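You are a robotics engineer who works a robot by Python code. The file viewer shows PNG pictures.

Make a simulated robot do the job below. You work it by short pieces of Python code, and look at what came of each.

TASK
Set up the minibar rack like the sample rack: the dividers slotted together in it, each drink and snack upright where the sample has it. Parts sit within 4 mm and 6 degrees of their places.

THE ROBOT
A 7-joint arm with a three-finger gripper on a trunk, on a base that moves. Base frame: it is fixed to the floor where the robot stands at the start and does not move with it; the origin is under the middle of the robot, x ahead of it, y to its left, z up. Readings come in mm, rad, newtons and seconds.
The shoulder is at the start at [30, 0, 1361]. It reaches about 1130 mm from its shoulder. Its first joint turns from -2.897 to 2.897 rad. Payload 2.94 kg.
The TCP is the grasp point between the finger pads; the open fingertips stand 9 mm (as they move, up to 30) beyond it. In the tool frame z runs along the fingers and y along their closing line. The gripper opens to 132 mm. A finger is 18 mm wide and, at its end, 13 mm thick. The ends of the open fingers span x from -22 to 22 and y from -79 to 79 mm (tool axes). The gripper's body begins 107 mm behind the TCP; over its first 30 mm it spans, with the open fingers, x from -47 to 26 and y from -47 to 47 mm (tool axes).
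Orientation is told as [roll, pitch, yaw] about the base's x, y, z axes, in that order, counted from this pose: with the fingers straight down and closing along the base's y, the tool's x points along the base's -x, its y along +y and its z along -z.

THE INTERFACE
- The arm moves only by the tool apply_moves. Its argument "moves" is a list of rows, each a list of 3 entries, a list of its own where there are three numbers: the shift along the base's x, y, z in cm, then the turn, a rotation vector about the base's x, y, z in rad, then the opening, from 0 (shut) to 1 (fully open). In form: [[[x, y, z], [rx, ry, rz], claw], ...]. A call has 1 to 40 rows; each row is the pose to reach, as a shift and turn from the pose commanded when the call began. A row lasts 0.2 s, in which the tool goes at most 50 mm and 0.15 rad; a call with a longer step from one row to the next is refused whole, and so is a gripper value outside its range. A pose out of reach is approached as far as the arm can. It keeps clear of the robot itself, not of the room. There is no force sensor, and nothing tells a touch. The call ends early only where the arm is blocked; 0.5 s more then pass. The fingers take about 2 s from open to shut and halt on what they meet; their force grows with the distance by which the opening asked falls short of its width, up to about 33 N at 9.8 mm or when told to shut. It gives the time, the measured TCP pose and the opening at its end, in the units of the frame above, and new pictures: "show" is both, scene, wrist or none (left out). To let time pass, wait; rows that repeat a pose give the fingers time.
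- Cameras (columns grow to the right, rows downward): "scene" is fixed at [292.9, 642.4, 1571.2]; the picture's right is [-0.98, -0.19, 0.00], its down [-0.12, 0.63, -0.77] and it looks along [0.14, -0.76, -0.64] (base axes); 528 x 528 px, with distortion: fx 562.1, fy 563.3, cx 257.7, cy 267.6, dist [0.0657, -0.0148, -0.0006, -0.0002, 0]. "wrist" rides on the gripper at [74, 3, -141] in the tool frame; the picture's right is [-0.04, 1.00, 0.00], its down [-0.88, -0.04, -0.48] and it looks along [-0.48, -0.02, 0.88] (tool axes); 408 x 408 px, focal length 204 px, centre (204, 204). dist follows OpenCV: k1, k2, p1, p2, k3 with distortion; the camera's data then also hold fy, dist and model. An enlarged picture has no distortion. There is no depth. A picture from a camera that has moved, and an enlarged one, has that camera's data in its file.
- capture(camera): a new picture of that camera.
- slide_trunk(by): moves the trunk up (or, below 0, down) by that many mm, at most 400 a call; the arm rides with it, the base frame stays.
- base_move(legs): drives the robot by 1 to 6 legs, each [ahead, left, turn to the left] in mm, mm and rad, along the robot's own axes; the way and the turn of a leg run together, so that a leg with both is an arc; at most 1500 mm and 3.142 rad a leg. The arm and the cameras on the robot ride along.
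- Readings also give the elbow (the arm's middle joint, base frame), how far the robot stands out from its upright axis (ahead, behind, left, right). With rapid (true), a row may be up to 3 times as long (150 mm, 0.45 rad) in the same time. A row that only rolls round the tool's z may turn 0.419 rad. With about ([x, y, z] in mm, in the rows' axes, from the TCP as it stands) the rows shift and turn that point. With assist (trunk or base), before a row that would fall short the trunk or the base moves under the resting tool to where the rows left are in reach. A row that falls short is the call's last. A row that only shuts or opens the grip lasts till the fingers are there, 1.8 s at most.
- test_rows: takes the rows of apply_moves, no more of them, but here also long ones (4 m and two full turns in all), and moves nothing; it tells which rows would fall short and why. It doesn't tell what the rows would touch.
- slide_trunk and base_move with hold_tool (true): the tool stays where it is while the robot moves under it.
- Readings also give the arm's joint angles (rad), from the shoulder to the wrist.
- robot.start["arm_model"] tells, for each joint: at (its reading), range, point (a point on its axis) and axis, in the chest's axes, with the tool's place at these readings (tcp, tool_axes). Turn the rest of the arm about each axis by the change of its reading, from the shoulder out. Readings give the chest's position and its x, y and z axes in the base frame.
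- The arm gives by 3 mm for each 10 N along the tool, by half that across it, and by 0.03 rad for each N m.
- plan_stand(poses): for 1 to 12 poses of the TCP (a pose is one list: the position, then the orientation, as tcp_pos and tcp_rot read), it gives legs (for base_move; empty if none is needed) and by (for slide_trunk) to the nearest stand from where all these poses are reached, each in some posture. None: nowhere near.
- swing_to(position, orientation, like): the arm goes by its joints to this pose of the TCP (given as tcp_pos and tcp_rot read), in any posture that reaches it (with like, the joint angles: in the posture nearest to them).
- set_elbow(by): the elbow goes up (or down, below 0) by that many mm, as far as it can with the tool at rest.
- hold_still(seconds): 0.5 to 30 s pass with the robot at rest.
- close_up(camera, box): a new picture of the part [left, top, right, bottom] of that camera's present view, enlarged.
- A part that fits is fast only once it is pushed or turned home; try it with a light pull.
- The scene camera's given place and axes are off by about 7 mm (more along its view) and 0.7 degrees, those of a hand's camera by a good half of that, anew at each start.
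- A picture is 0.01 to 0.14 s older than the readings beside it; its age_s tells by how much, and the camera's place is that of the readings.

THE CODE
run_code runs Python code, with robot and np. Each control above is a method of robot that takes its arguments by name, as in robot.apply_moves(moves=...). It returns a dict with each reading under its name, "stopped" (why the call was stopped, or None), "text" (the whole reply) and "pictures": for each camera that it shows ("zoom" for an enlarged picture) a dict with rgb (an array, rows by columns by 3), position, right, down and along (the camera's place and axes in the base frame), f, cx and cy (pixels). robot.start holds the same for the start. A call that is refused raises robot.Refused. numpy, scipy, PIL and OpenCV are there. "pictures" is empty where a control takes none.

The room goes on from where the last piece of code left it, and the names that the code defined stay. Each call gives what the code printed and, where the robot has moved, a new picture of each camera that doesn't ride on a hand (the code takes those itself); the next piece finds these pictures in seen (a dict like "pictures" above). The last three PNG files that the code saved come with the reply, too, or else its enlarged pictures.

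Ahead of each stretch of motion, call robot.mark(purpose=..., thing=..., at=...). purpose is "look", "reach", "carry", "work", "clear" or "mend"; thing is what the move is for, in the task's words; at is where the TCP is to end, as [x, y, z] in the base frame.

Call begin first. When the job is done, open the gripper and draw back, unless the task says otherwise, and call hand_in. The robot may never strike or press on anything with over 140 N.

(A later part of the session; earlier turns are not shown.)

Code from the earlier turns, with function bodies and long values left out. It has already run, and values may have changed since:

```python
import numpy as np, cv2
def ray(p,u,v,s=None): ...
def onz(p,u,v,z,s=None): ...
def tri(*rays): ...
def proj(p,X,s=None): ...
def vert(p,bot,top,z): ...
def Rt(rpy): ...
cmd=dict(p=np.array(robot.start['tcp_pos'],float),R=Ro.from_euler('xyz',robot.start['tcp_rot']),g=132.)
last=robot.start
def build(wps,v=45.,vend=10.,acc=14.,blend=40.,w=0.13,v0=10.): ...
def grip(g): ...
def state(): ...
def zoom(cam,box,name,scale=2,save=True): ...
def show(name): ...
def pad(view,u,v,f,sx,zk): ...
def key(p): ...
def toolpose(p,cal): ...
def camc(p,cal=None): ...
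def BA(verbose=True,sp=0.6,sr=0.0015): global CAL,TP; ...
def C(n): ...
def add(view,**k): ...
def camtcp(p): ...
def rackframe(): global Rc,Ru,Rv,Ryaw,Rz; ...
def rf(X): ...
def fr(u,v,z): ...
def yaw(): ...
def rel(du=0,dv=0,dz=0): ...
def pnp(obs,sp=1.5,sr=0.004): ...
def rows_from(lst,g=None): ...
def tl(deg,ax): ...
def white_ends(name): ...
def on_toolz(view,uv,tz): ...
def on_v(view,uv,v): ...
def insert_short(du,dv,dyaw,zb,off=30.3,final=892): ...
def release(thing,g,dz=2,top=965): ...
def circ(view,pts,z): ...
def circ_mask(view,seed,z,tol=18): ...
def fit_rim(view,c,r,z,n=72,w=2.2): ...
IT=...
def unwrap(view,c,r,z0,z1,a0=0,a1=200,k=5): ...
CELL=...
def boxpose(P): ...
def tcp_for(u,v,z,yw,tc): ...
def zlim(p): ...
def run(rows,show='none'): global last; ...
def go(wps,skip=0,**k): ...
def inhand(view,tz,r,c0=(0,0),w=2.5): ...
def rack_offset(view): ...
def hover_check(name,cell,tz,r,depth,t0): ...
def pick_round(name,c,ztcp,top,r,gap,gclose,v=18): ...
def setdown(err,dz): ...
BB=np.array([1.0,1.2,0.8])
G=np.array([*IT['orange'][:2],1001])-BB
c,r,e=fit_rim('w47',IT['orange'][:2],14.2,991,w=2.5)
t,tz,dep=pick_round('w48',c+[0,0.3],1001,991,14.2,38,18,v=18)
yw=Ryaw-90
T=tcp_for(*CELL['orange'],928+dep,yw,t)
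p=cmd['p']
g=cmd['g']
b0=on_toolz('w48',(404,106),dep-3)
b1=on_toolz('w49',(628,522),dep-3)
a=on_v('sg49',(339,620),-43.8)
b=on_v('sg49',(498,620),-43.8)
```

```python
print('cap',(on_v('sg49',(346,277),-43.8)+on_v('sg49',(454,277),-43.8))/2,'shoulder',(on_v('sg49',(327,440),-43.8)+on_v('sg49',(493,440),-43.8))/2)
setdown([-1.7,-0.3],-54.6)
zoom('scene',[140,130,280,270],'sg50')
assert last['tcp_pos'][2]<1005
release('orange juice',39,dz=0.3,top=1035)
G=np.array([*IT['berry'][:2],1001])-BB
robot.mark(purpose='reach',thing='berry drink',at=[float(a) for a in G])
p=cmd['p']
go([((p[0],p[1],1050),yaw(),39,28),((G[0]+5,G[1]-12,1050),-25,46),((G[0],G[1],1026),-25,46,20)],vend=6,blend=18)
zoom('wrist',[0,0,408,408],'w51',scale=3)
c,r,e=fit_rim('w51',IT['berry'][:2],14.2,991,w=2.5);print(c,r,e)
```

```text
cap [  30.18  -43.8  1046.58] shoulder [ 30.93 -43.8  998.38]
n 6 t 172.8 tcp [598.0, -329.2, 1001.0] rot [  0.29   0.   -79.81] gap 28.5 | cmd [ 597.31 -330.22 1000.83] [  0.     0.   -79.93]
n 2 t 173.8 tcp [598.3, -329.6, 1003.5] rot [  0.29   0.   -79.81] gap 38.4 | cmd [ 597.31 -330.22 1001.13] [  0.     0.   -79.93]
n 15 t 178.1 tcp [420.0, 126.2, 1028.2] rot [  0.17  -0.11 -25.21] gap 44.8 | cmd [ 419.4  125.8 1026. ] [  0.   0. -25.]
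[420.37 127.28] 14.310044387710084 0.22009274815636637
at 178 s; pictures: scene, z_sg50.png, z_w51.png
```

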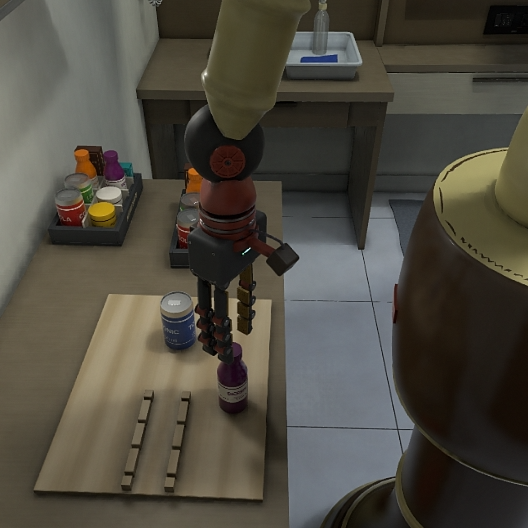

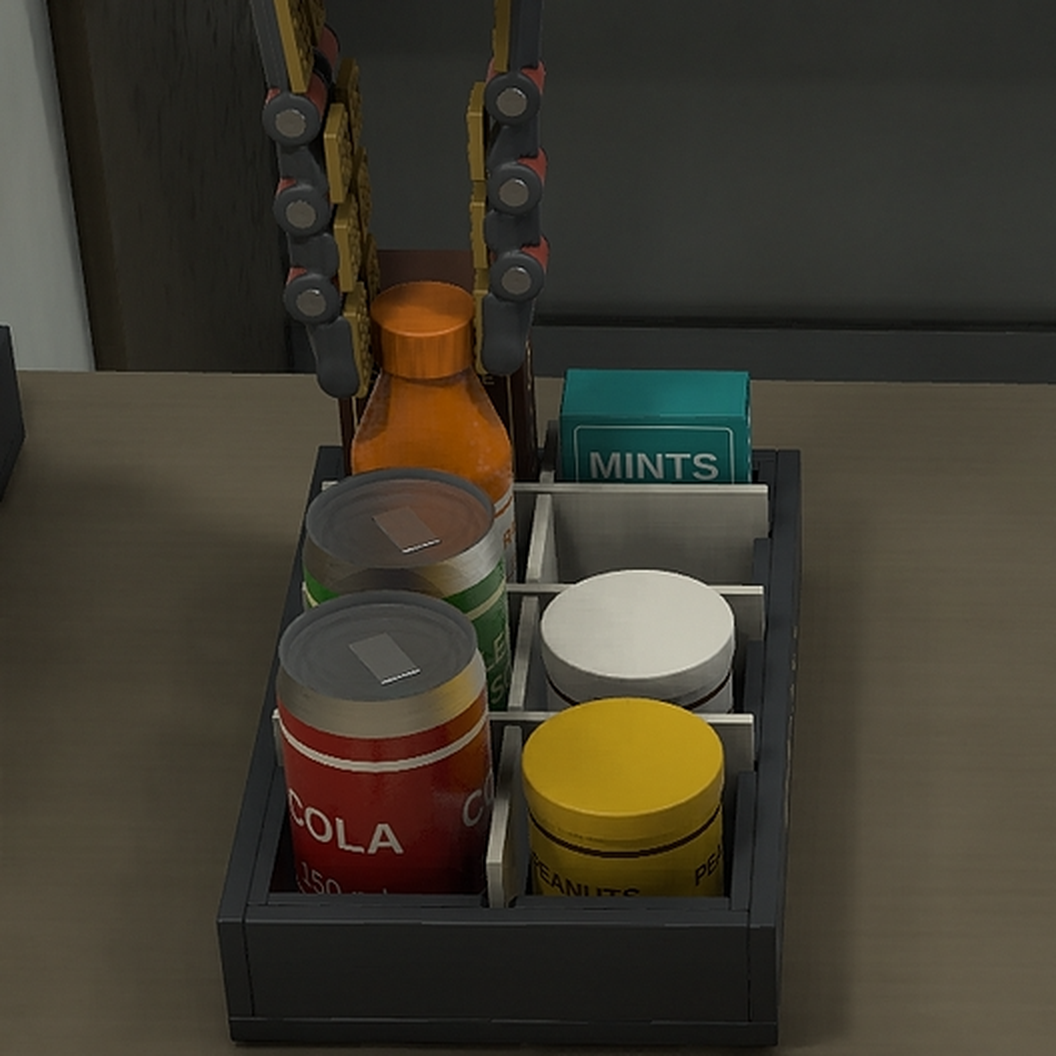

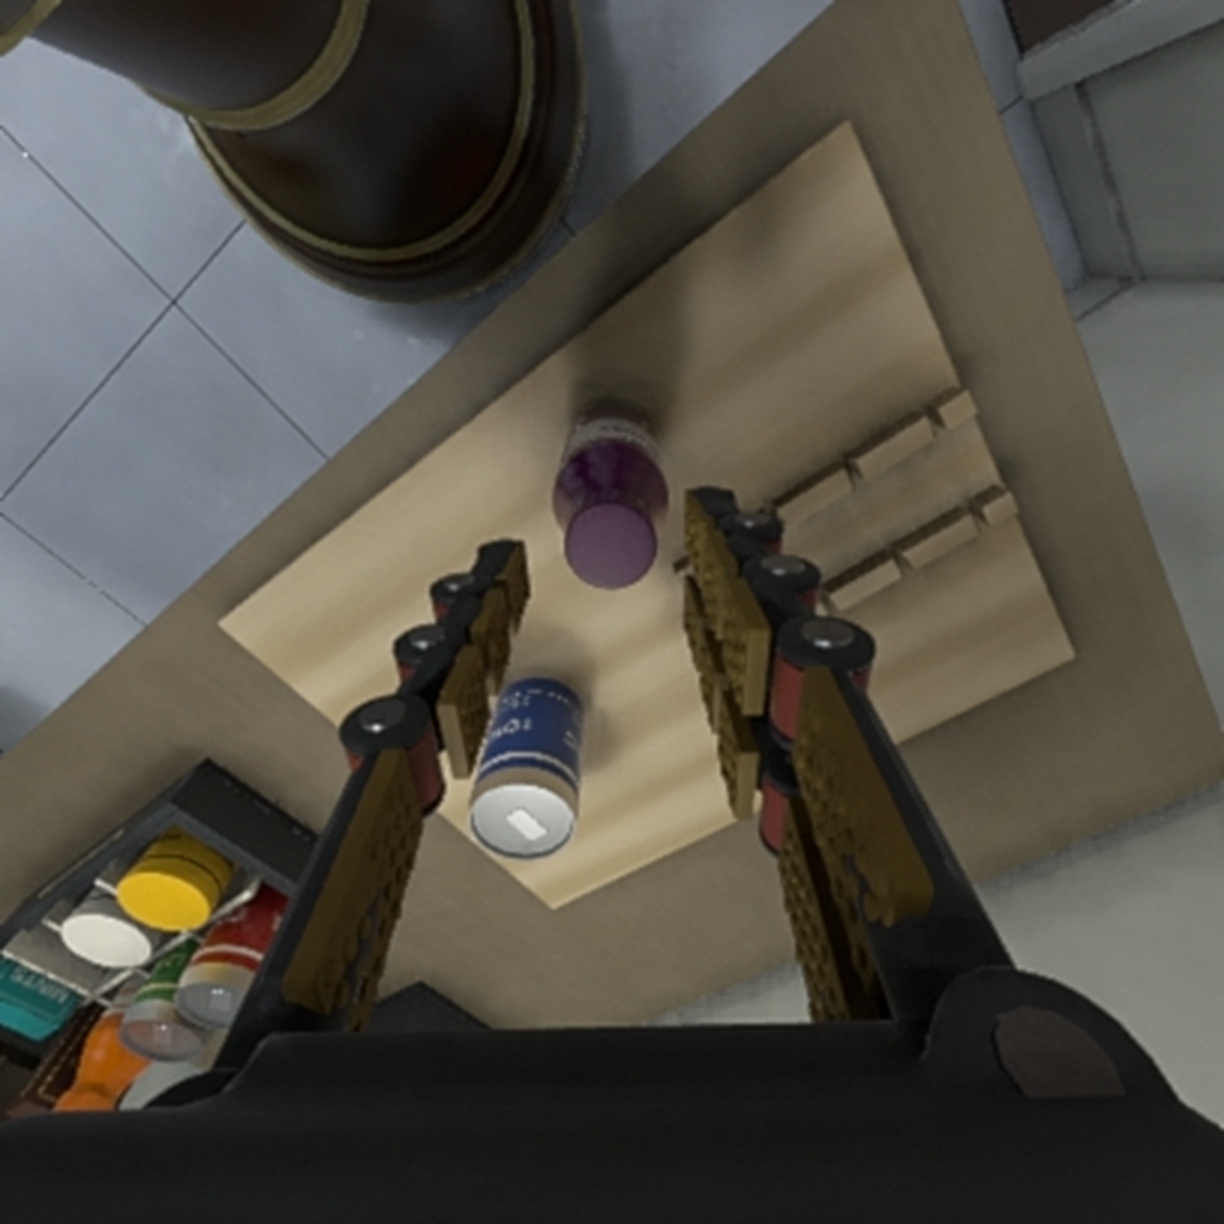

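```python
t,tz,dep=pick_round('w52',c,1001,991,14.2,38,18,v=18)
assert 25<last['finger_gap']<31 and np.abs(t[:2]).max()<3
T=tcp_for(*CELL['berry'],928+dep,yw,t)-0.6*Ru
robot.mark(purpose='carry',thing='berry drink',at=[float(T[0]),float(T[1]),1002])
p=cmd['p'];g=cmd['g']
go([((p[0],p[1],1040),-25,g,25),((438,30,1084),-38,g,42),((T[0]-4,T[1]+2,1084),yw,g,42),(T,yw,g,14)],blend=16,vend=5,acc=10)
err,zb=hover_check('w53',CELL['berry'],tz,14.2,dep,t)
zoom('scene',[140,110,280,250],'sg53')
```

```text
n 7 t 180.6 tcp [421.4, 127.8, 1000.3] rot [  0.17  -0.29 -25.32] gap 38.7 | cmd [419.77 126.88 999.65] [  0.   0. -25.]
n 1 t 181.6 tcp [421.4, 127.6, 1000.1] rot [  0.    -0.11 -25.15] gap 28.4 | cmd [419.77 126.88 999.65] [  0.   0. -25.]
in hand [1.03 0.18 9.46] 14.022273385120396 0.11490030907791127
n 17 t 186.2 tcp [540.9, -340.1, 1056.2] rot [  0.17   0.06 -80.04] gap 28.4 | cmd [ 538.54 -341.28 1055.17] [  0.     0.   -79.93]
in hand [1.39 0.11 9.47] 14.109384008171588 0.09815474913520372
rack offset 20 [0.58 0.7  0.8 ] 37 [-0.7 -0.6 -0.4]
bottom [-30.47 -43.82 928.04] correction [-0.03 -0.18]
at 186 s; pictures: scene, z_w52.png, z_w53.png, z_sg53.png
```

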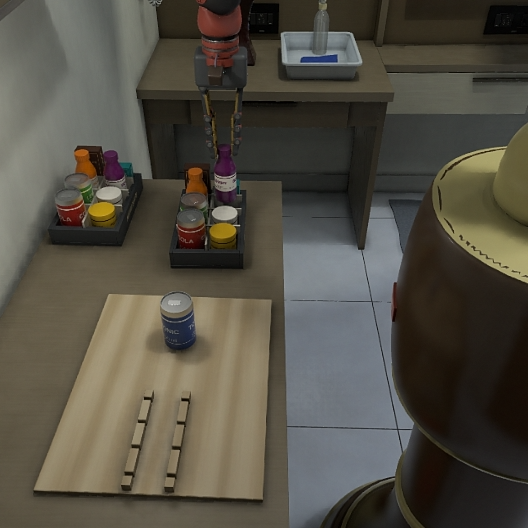

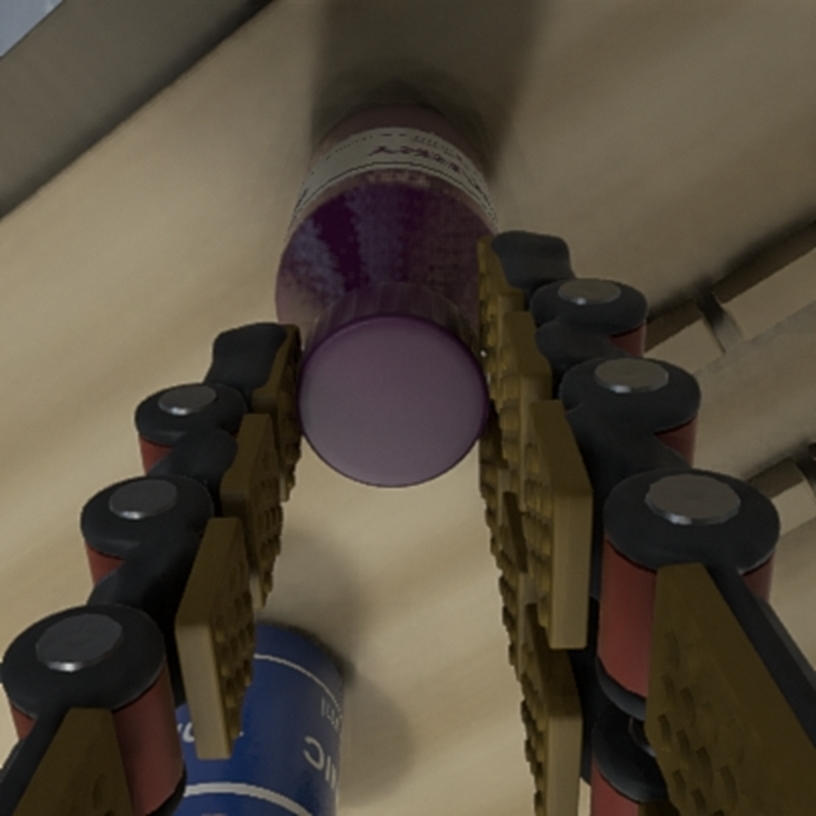

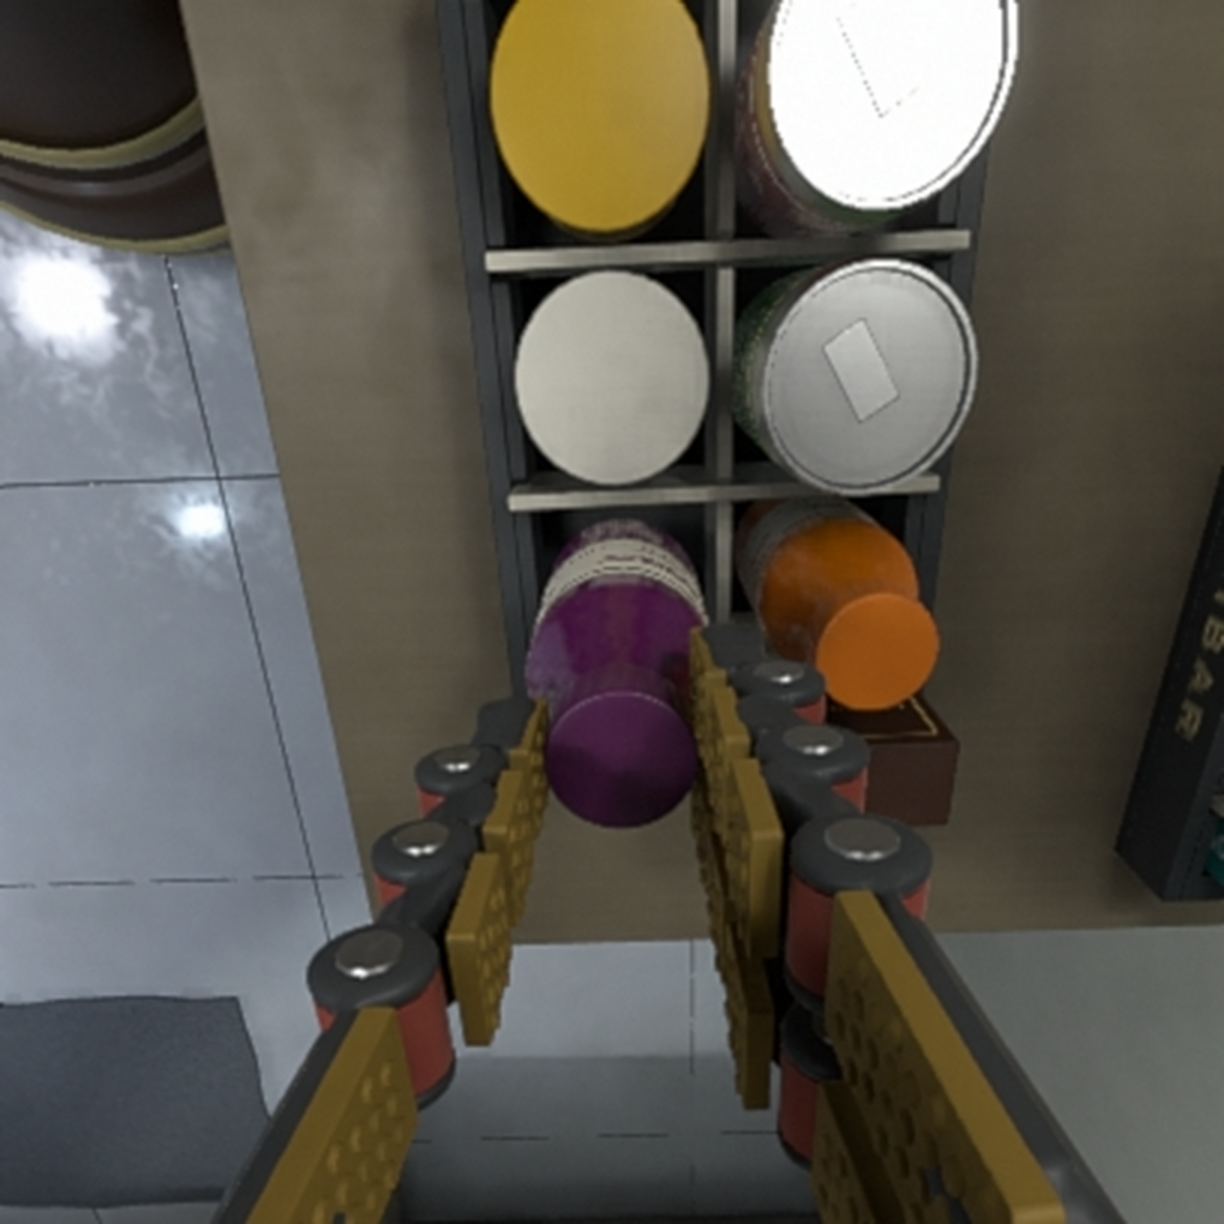

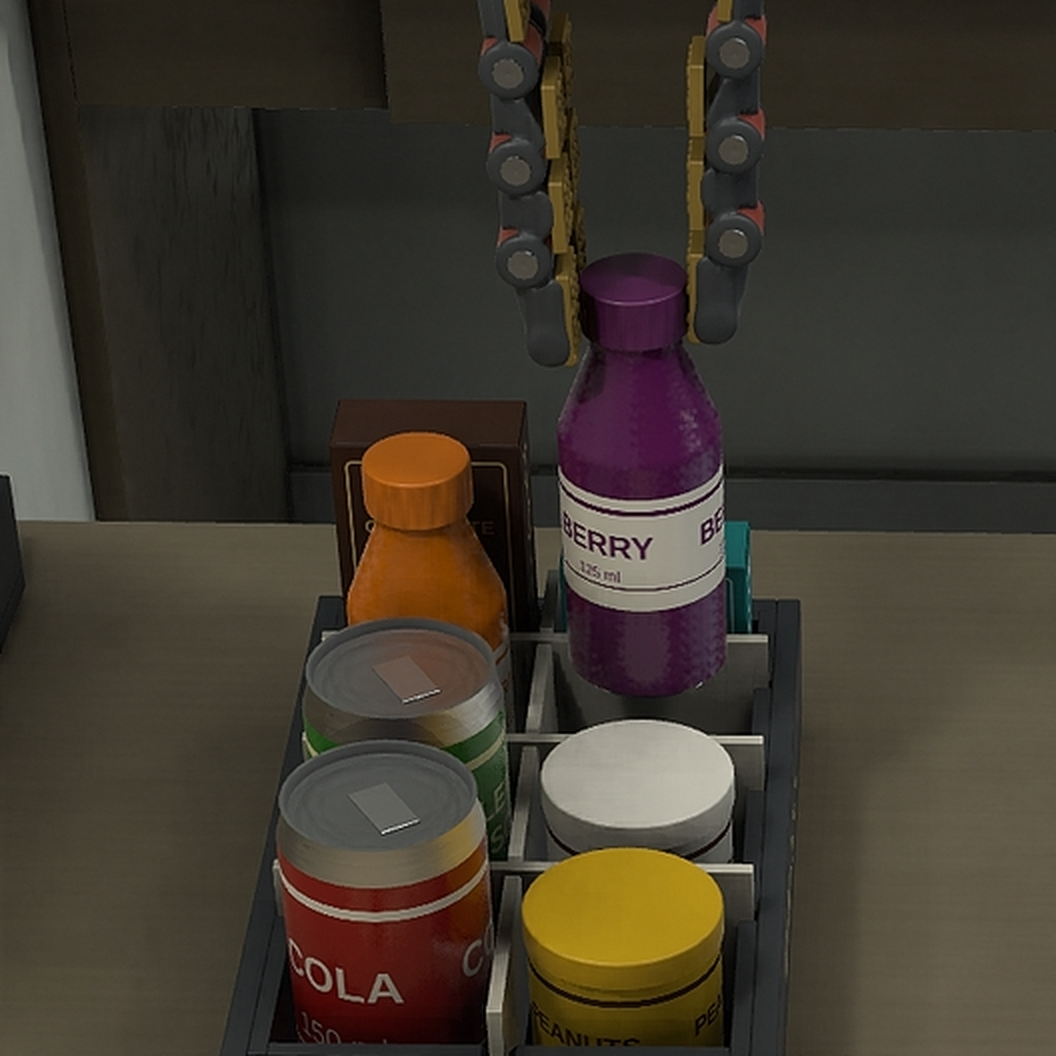

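```python
ub=((on_v('sg53',(569,640),-43.8)+on_v('sg53',(727,640),-43.8))/2)[0];print('base u',ub,on_toolz('w52',(398,101),dep-3),on_toolz('w53',(622,517),dep-3))
assert abs(ub+30.5)<2.5
setdown([-30.5-ub,-0.3],-54.6)
assert last['tcp_pos'][2]<1005
F=np.array([505.,-270,1125])
robot.mark(purpose='clear',thing='berry drink',at=[float(a) for a in F])
run([[[0,0,.03],[0,0,0],39/132],[[0,0,.03],[0,0,0],39/132]])
p=cmd['p']
go([((p[0],p[1],1055),yaw(),42,28),(F,yaw(),132,22)],vend=6,blend=18)
zoom('wrist',[120,90,320,290],'w54',scale=3)
zoom('scene',[40,130,260,280],'sg54')
zoom('scene',[150,150,270,270],'sg55')
```

```text
base u -30.801425523254938 [ 23.13   1.77 125.17] [ 23.68   0.56 125.17]
n 6 t 187.7 tcp [540.0, -341.1, 1002.1] rot [  0.17   0.06 -80.04] gap 28.4 | cmd [ 538.89 -341.52 1000.57] [  0.     0.   -79.93]
n 2 t 188.6 tcp [540.1, -338.9, 1003.2] rot [  0.17   0.17 -80.04] gap 38.3 | cmd [ 538.89 -341.52 1000.87] [  0.     0.   -79.93]
n 8 t 191.3 tcp [505.9, -269.2, 1127.4] rot [  0.23  -0.29 -80.1 ] gap 132.1 | cmd [ 505. -270. 1125.] [  0.     0.   -79.93]
at 191 s; pictures: scene, z_w54.png, z_sg54.png, z_sg55.png
```

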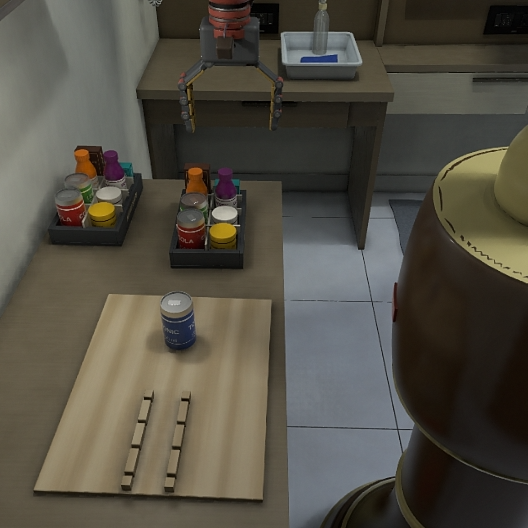

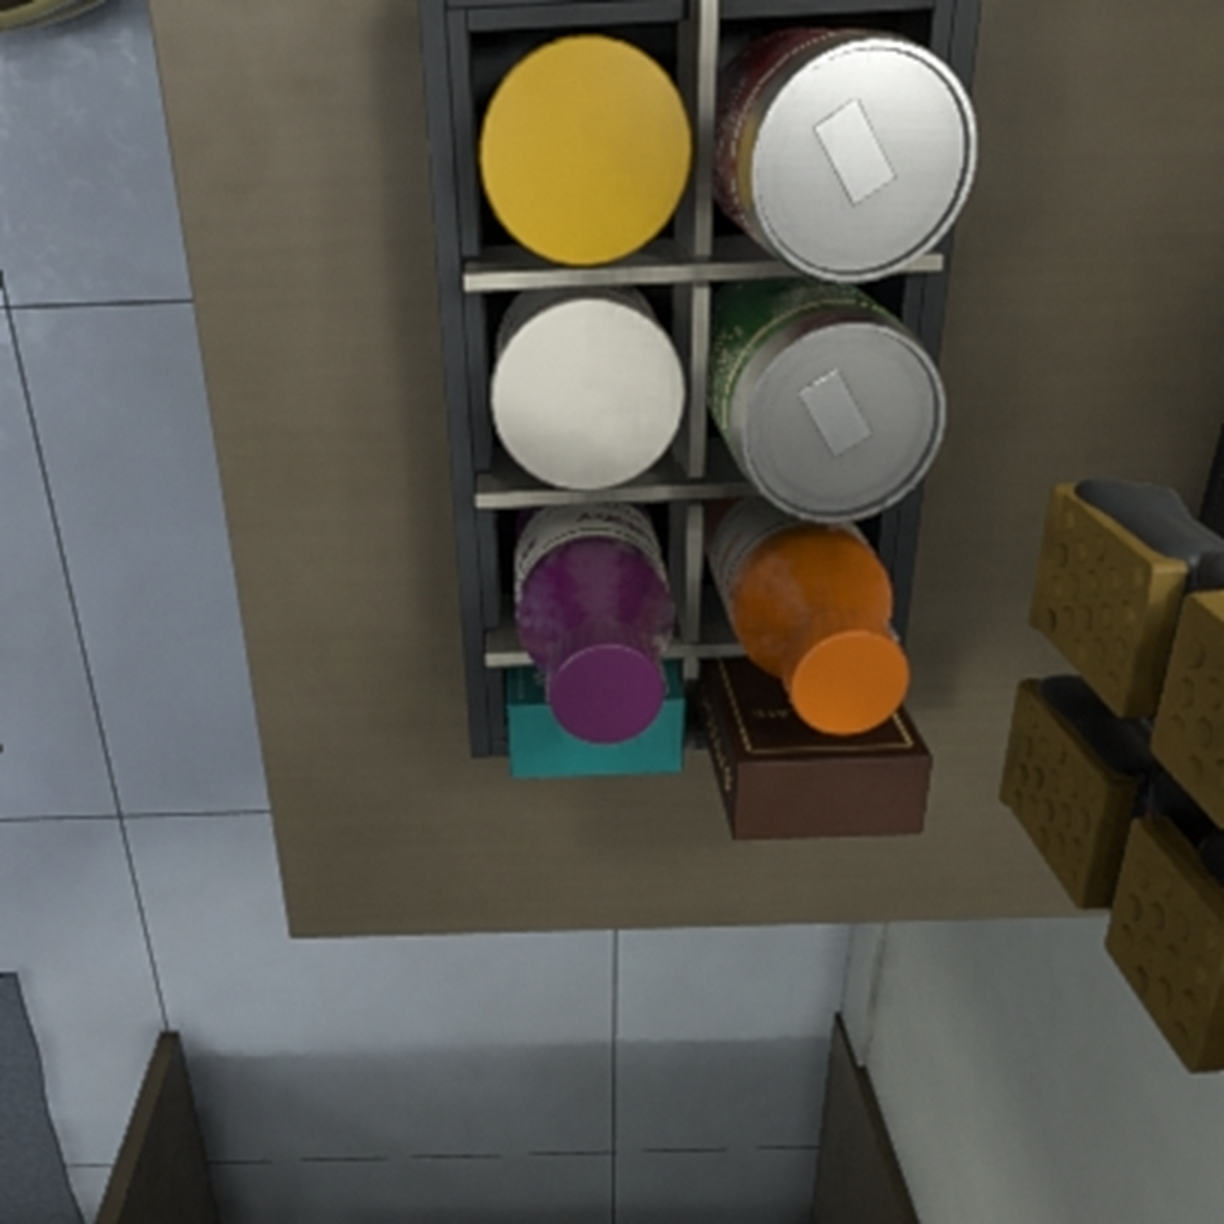

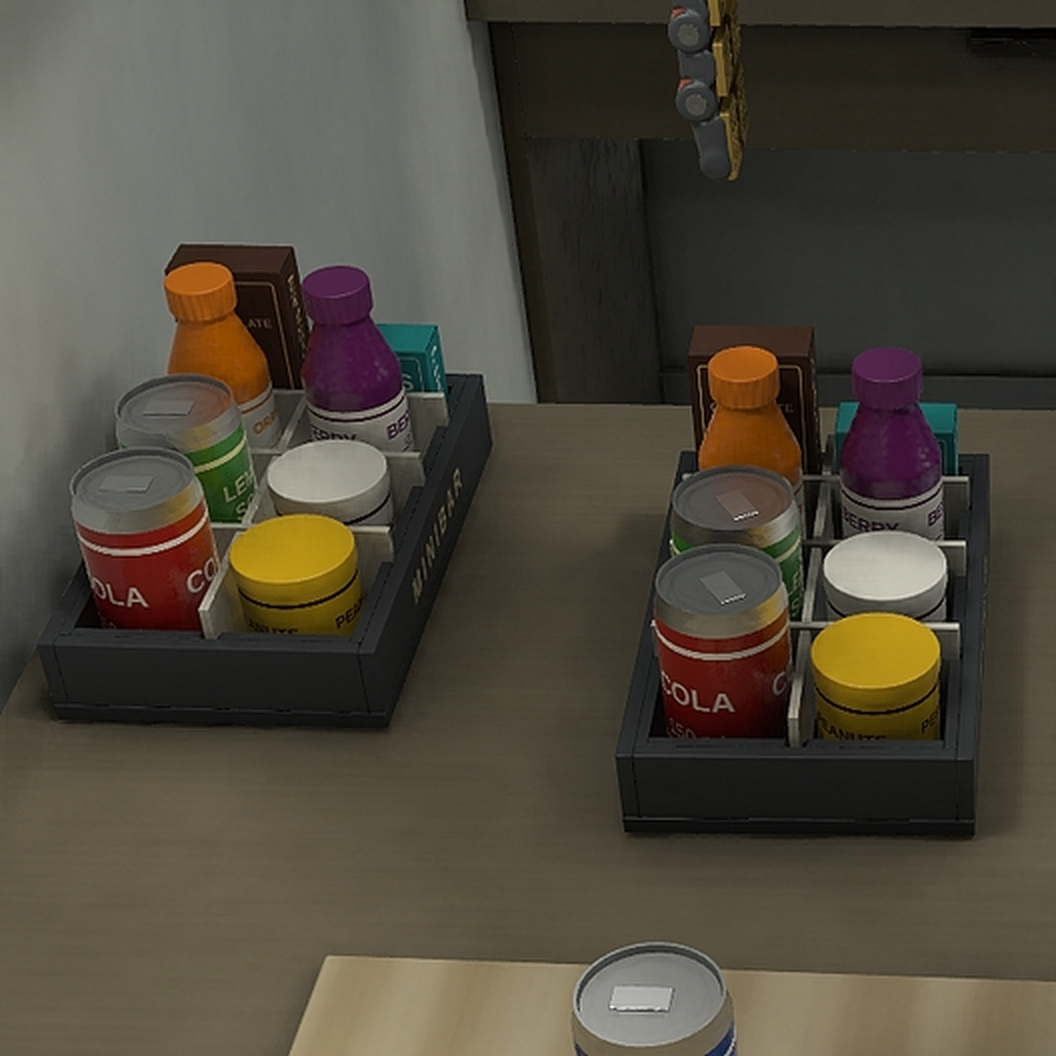

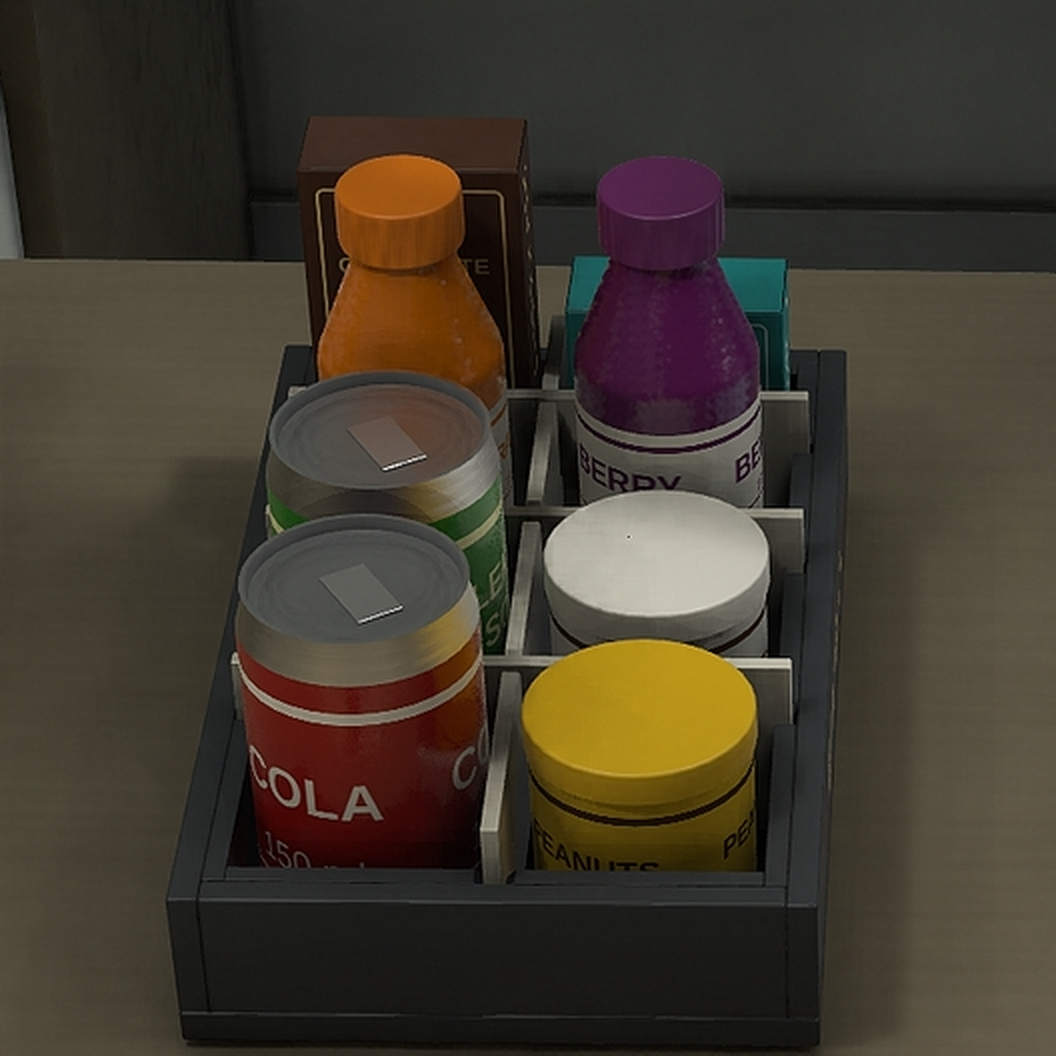

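```python
o=rack_offset('w54')
for n,z,r in[('pea',929.8,25.8),('cash',929.8,25.8),('cola',961.5,25),('lemon',961.5,25),('berry',992.3,14.2),('orange',992.3,14.2)]:
    a,_,_=fit_rim('w54',fr(*CELL[n],0)[:2],r,z,w=2);b,_,_=fit_rim('sg55',fr(*CELL[n],0)[:2],r,z,w=2)
    print(n,'wrist',rf([*a,0])[:2]-o-CELL[n],'scene',rf([*b,0])[:2]-CELL[n])
for n,z,uvs in[('choc',978.8,[(527,120),(311,116),(299,172),(520,175)]),('mint',940.5,[(786,259),(574,256),(566,310),(783,313)])]:
    P=np.array([rf(onz(C('sg55'),*uv,z)) for uv in uvs]);print(n,P.mean(0)[:2]-CELL[n],np.degrees(np.arctan2(*(P[1]-P[0]+P[2]-P[3])[1::-1])))
print('choc wrist',[rf(onz(C('w54'),*uv,978.8))[:2]-o for uv in[(733,838),(922,831),(931,754),(735,760)]])
print('tonic',fit_rim(zoom('scene',[140,270,220,350],'sg56',save=False) and 'sg56',(535.8,19),24.5,960))
```

```text
rack offset 28 [0.4 0.5 0.6] 30 [-2.3  -2.15 -1.92]
pea wrist [-0.27  0.81] scene [-0.06 -0.4 ]
cash wrist [-0.63  0.92] scene [-0.33 -0.18]
cola wrist [-0.07 -1.2 ] scene [-0.11 -3.39]
lemon wrist [ 0.22 -0.44] scene [ 0.34 -2.19]
berry wrist [-0.4  -0.46] scene [-0.07 -0.85]
orange wrist [-0.7  -0.03] scene [-0.35 -0.07]
choc [ 0.64 -0.03] -0.8629786588542484
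mint [-0.09 -1.08] -0.574602635248079
choc wrist [array([  5.02, -99.13]), array([ 57.68, -99.27]), array([ 57.29, -74.1 ]), array([  4.55, -73.5 ])]
tonic (array([536.23,  18.44]), np.float64(24.987056402418297), np.float64(0.09488552275953133))
at 191 s; pictures: 238_zoom.png
```

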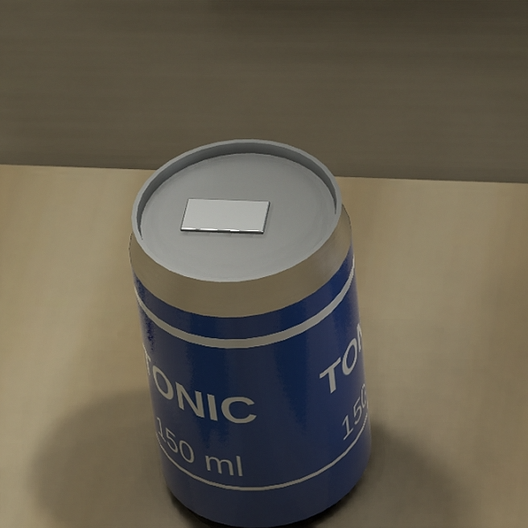

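Request:
hand_in()

```text
Handed in.
```

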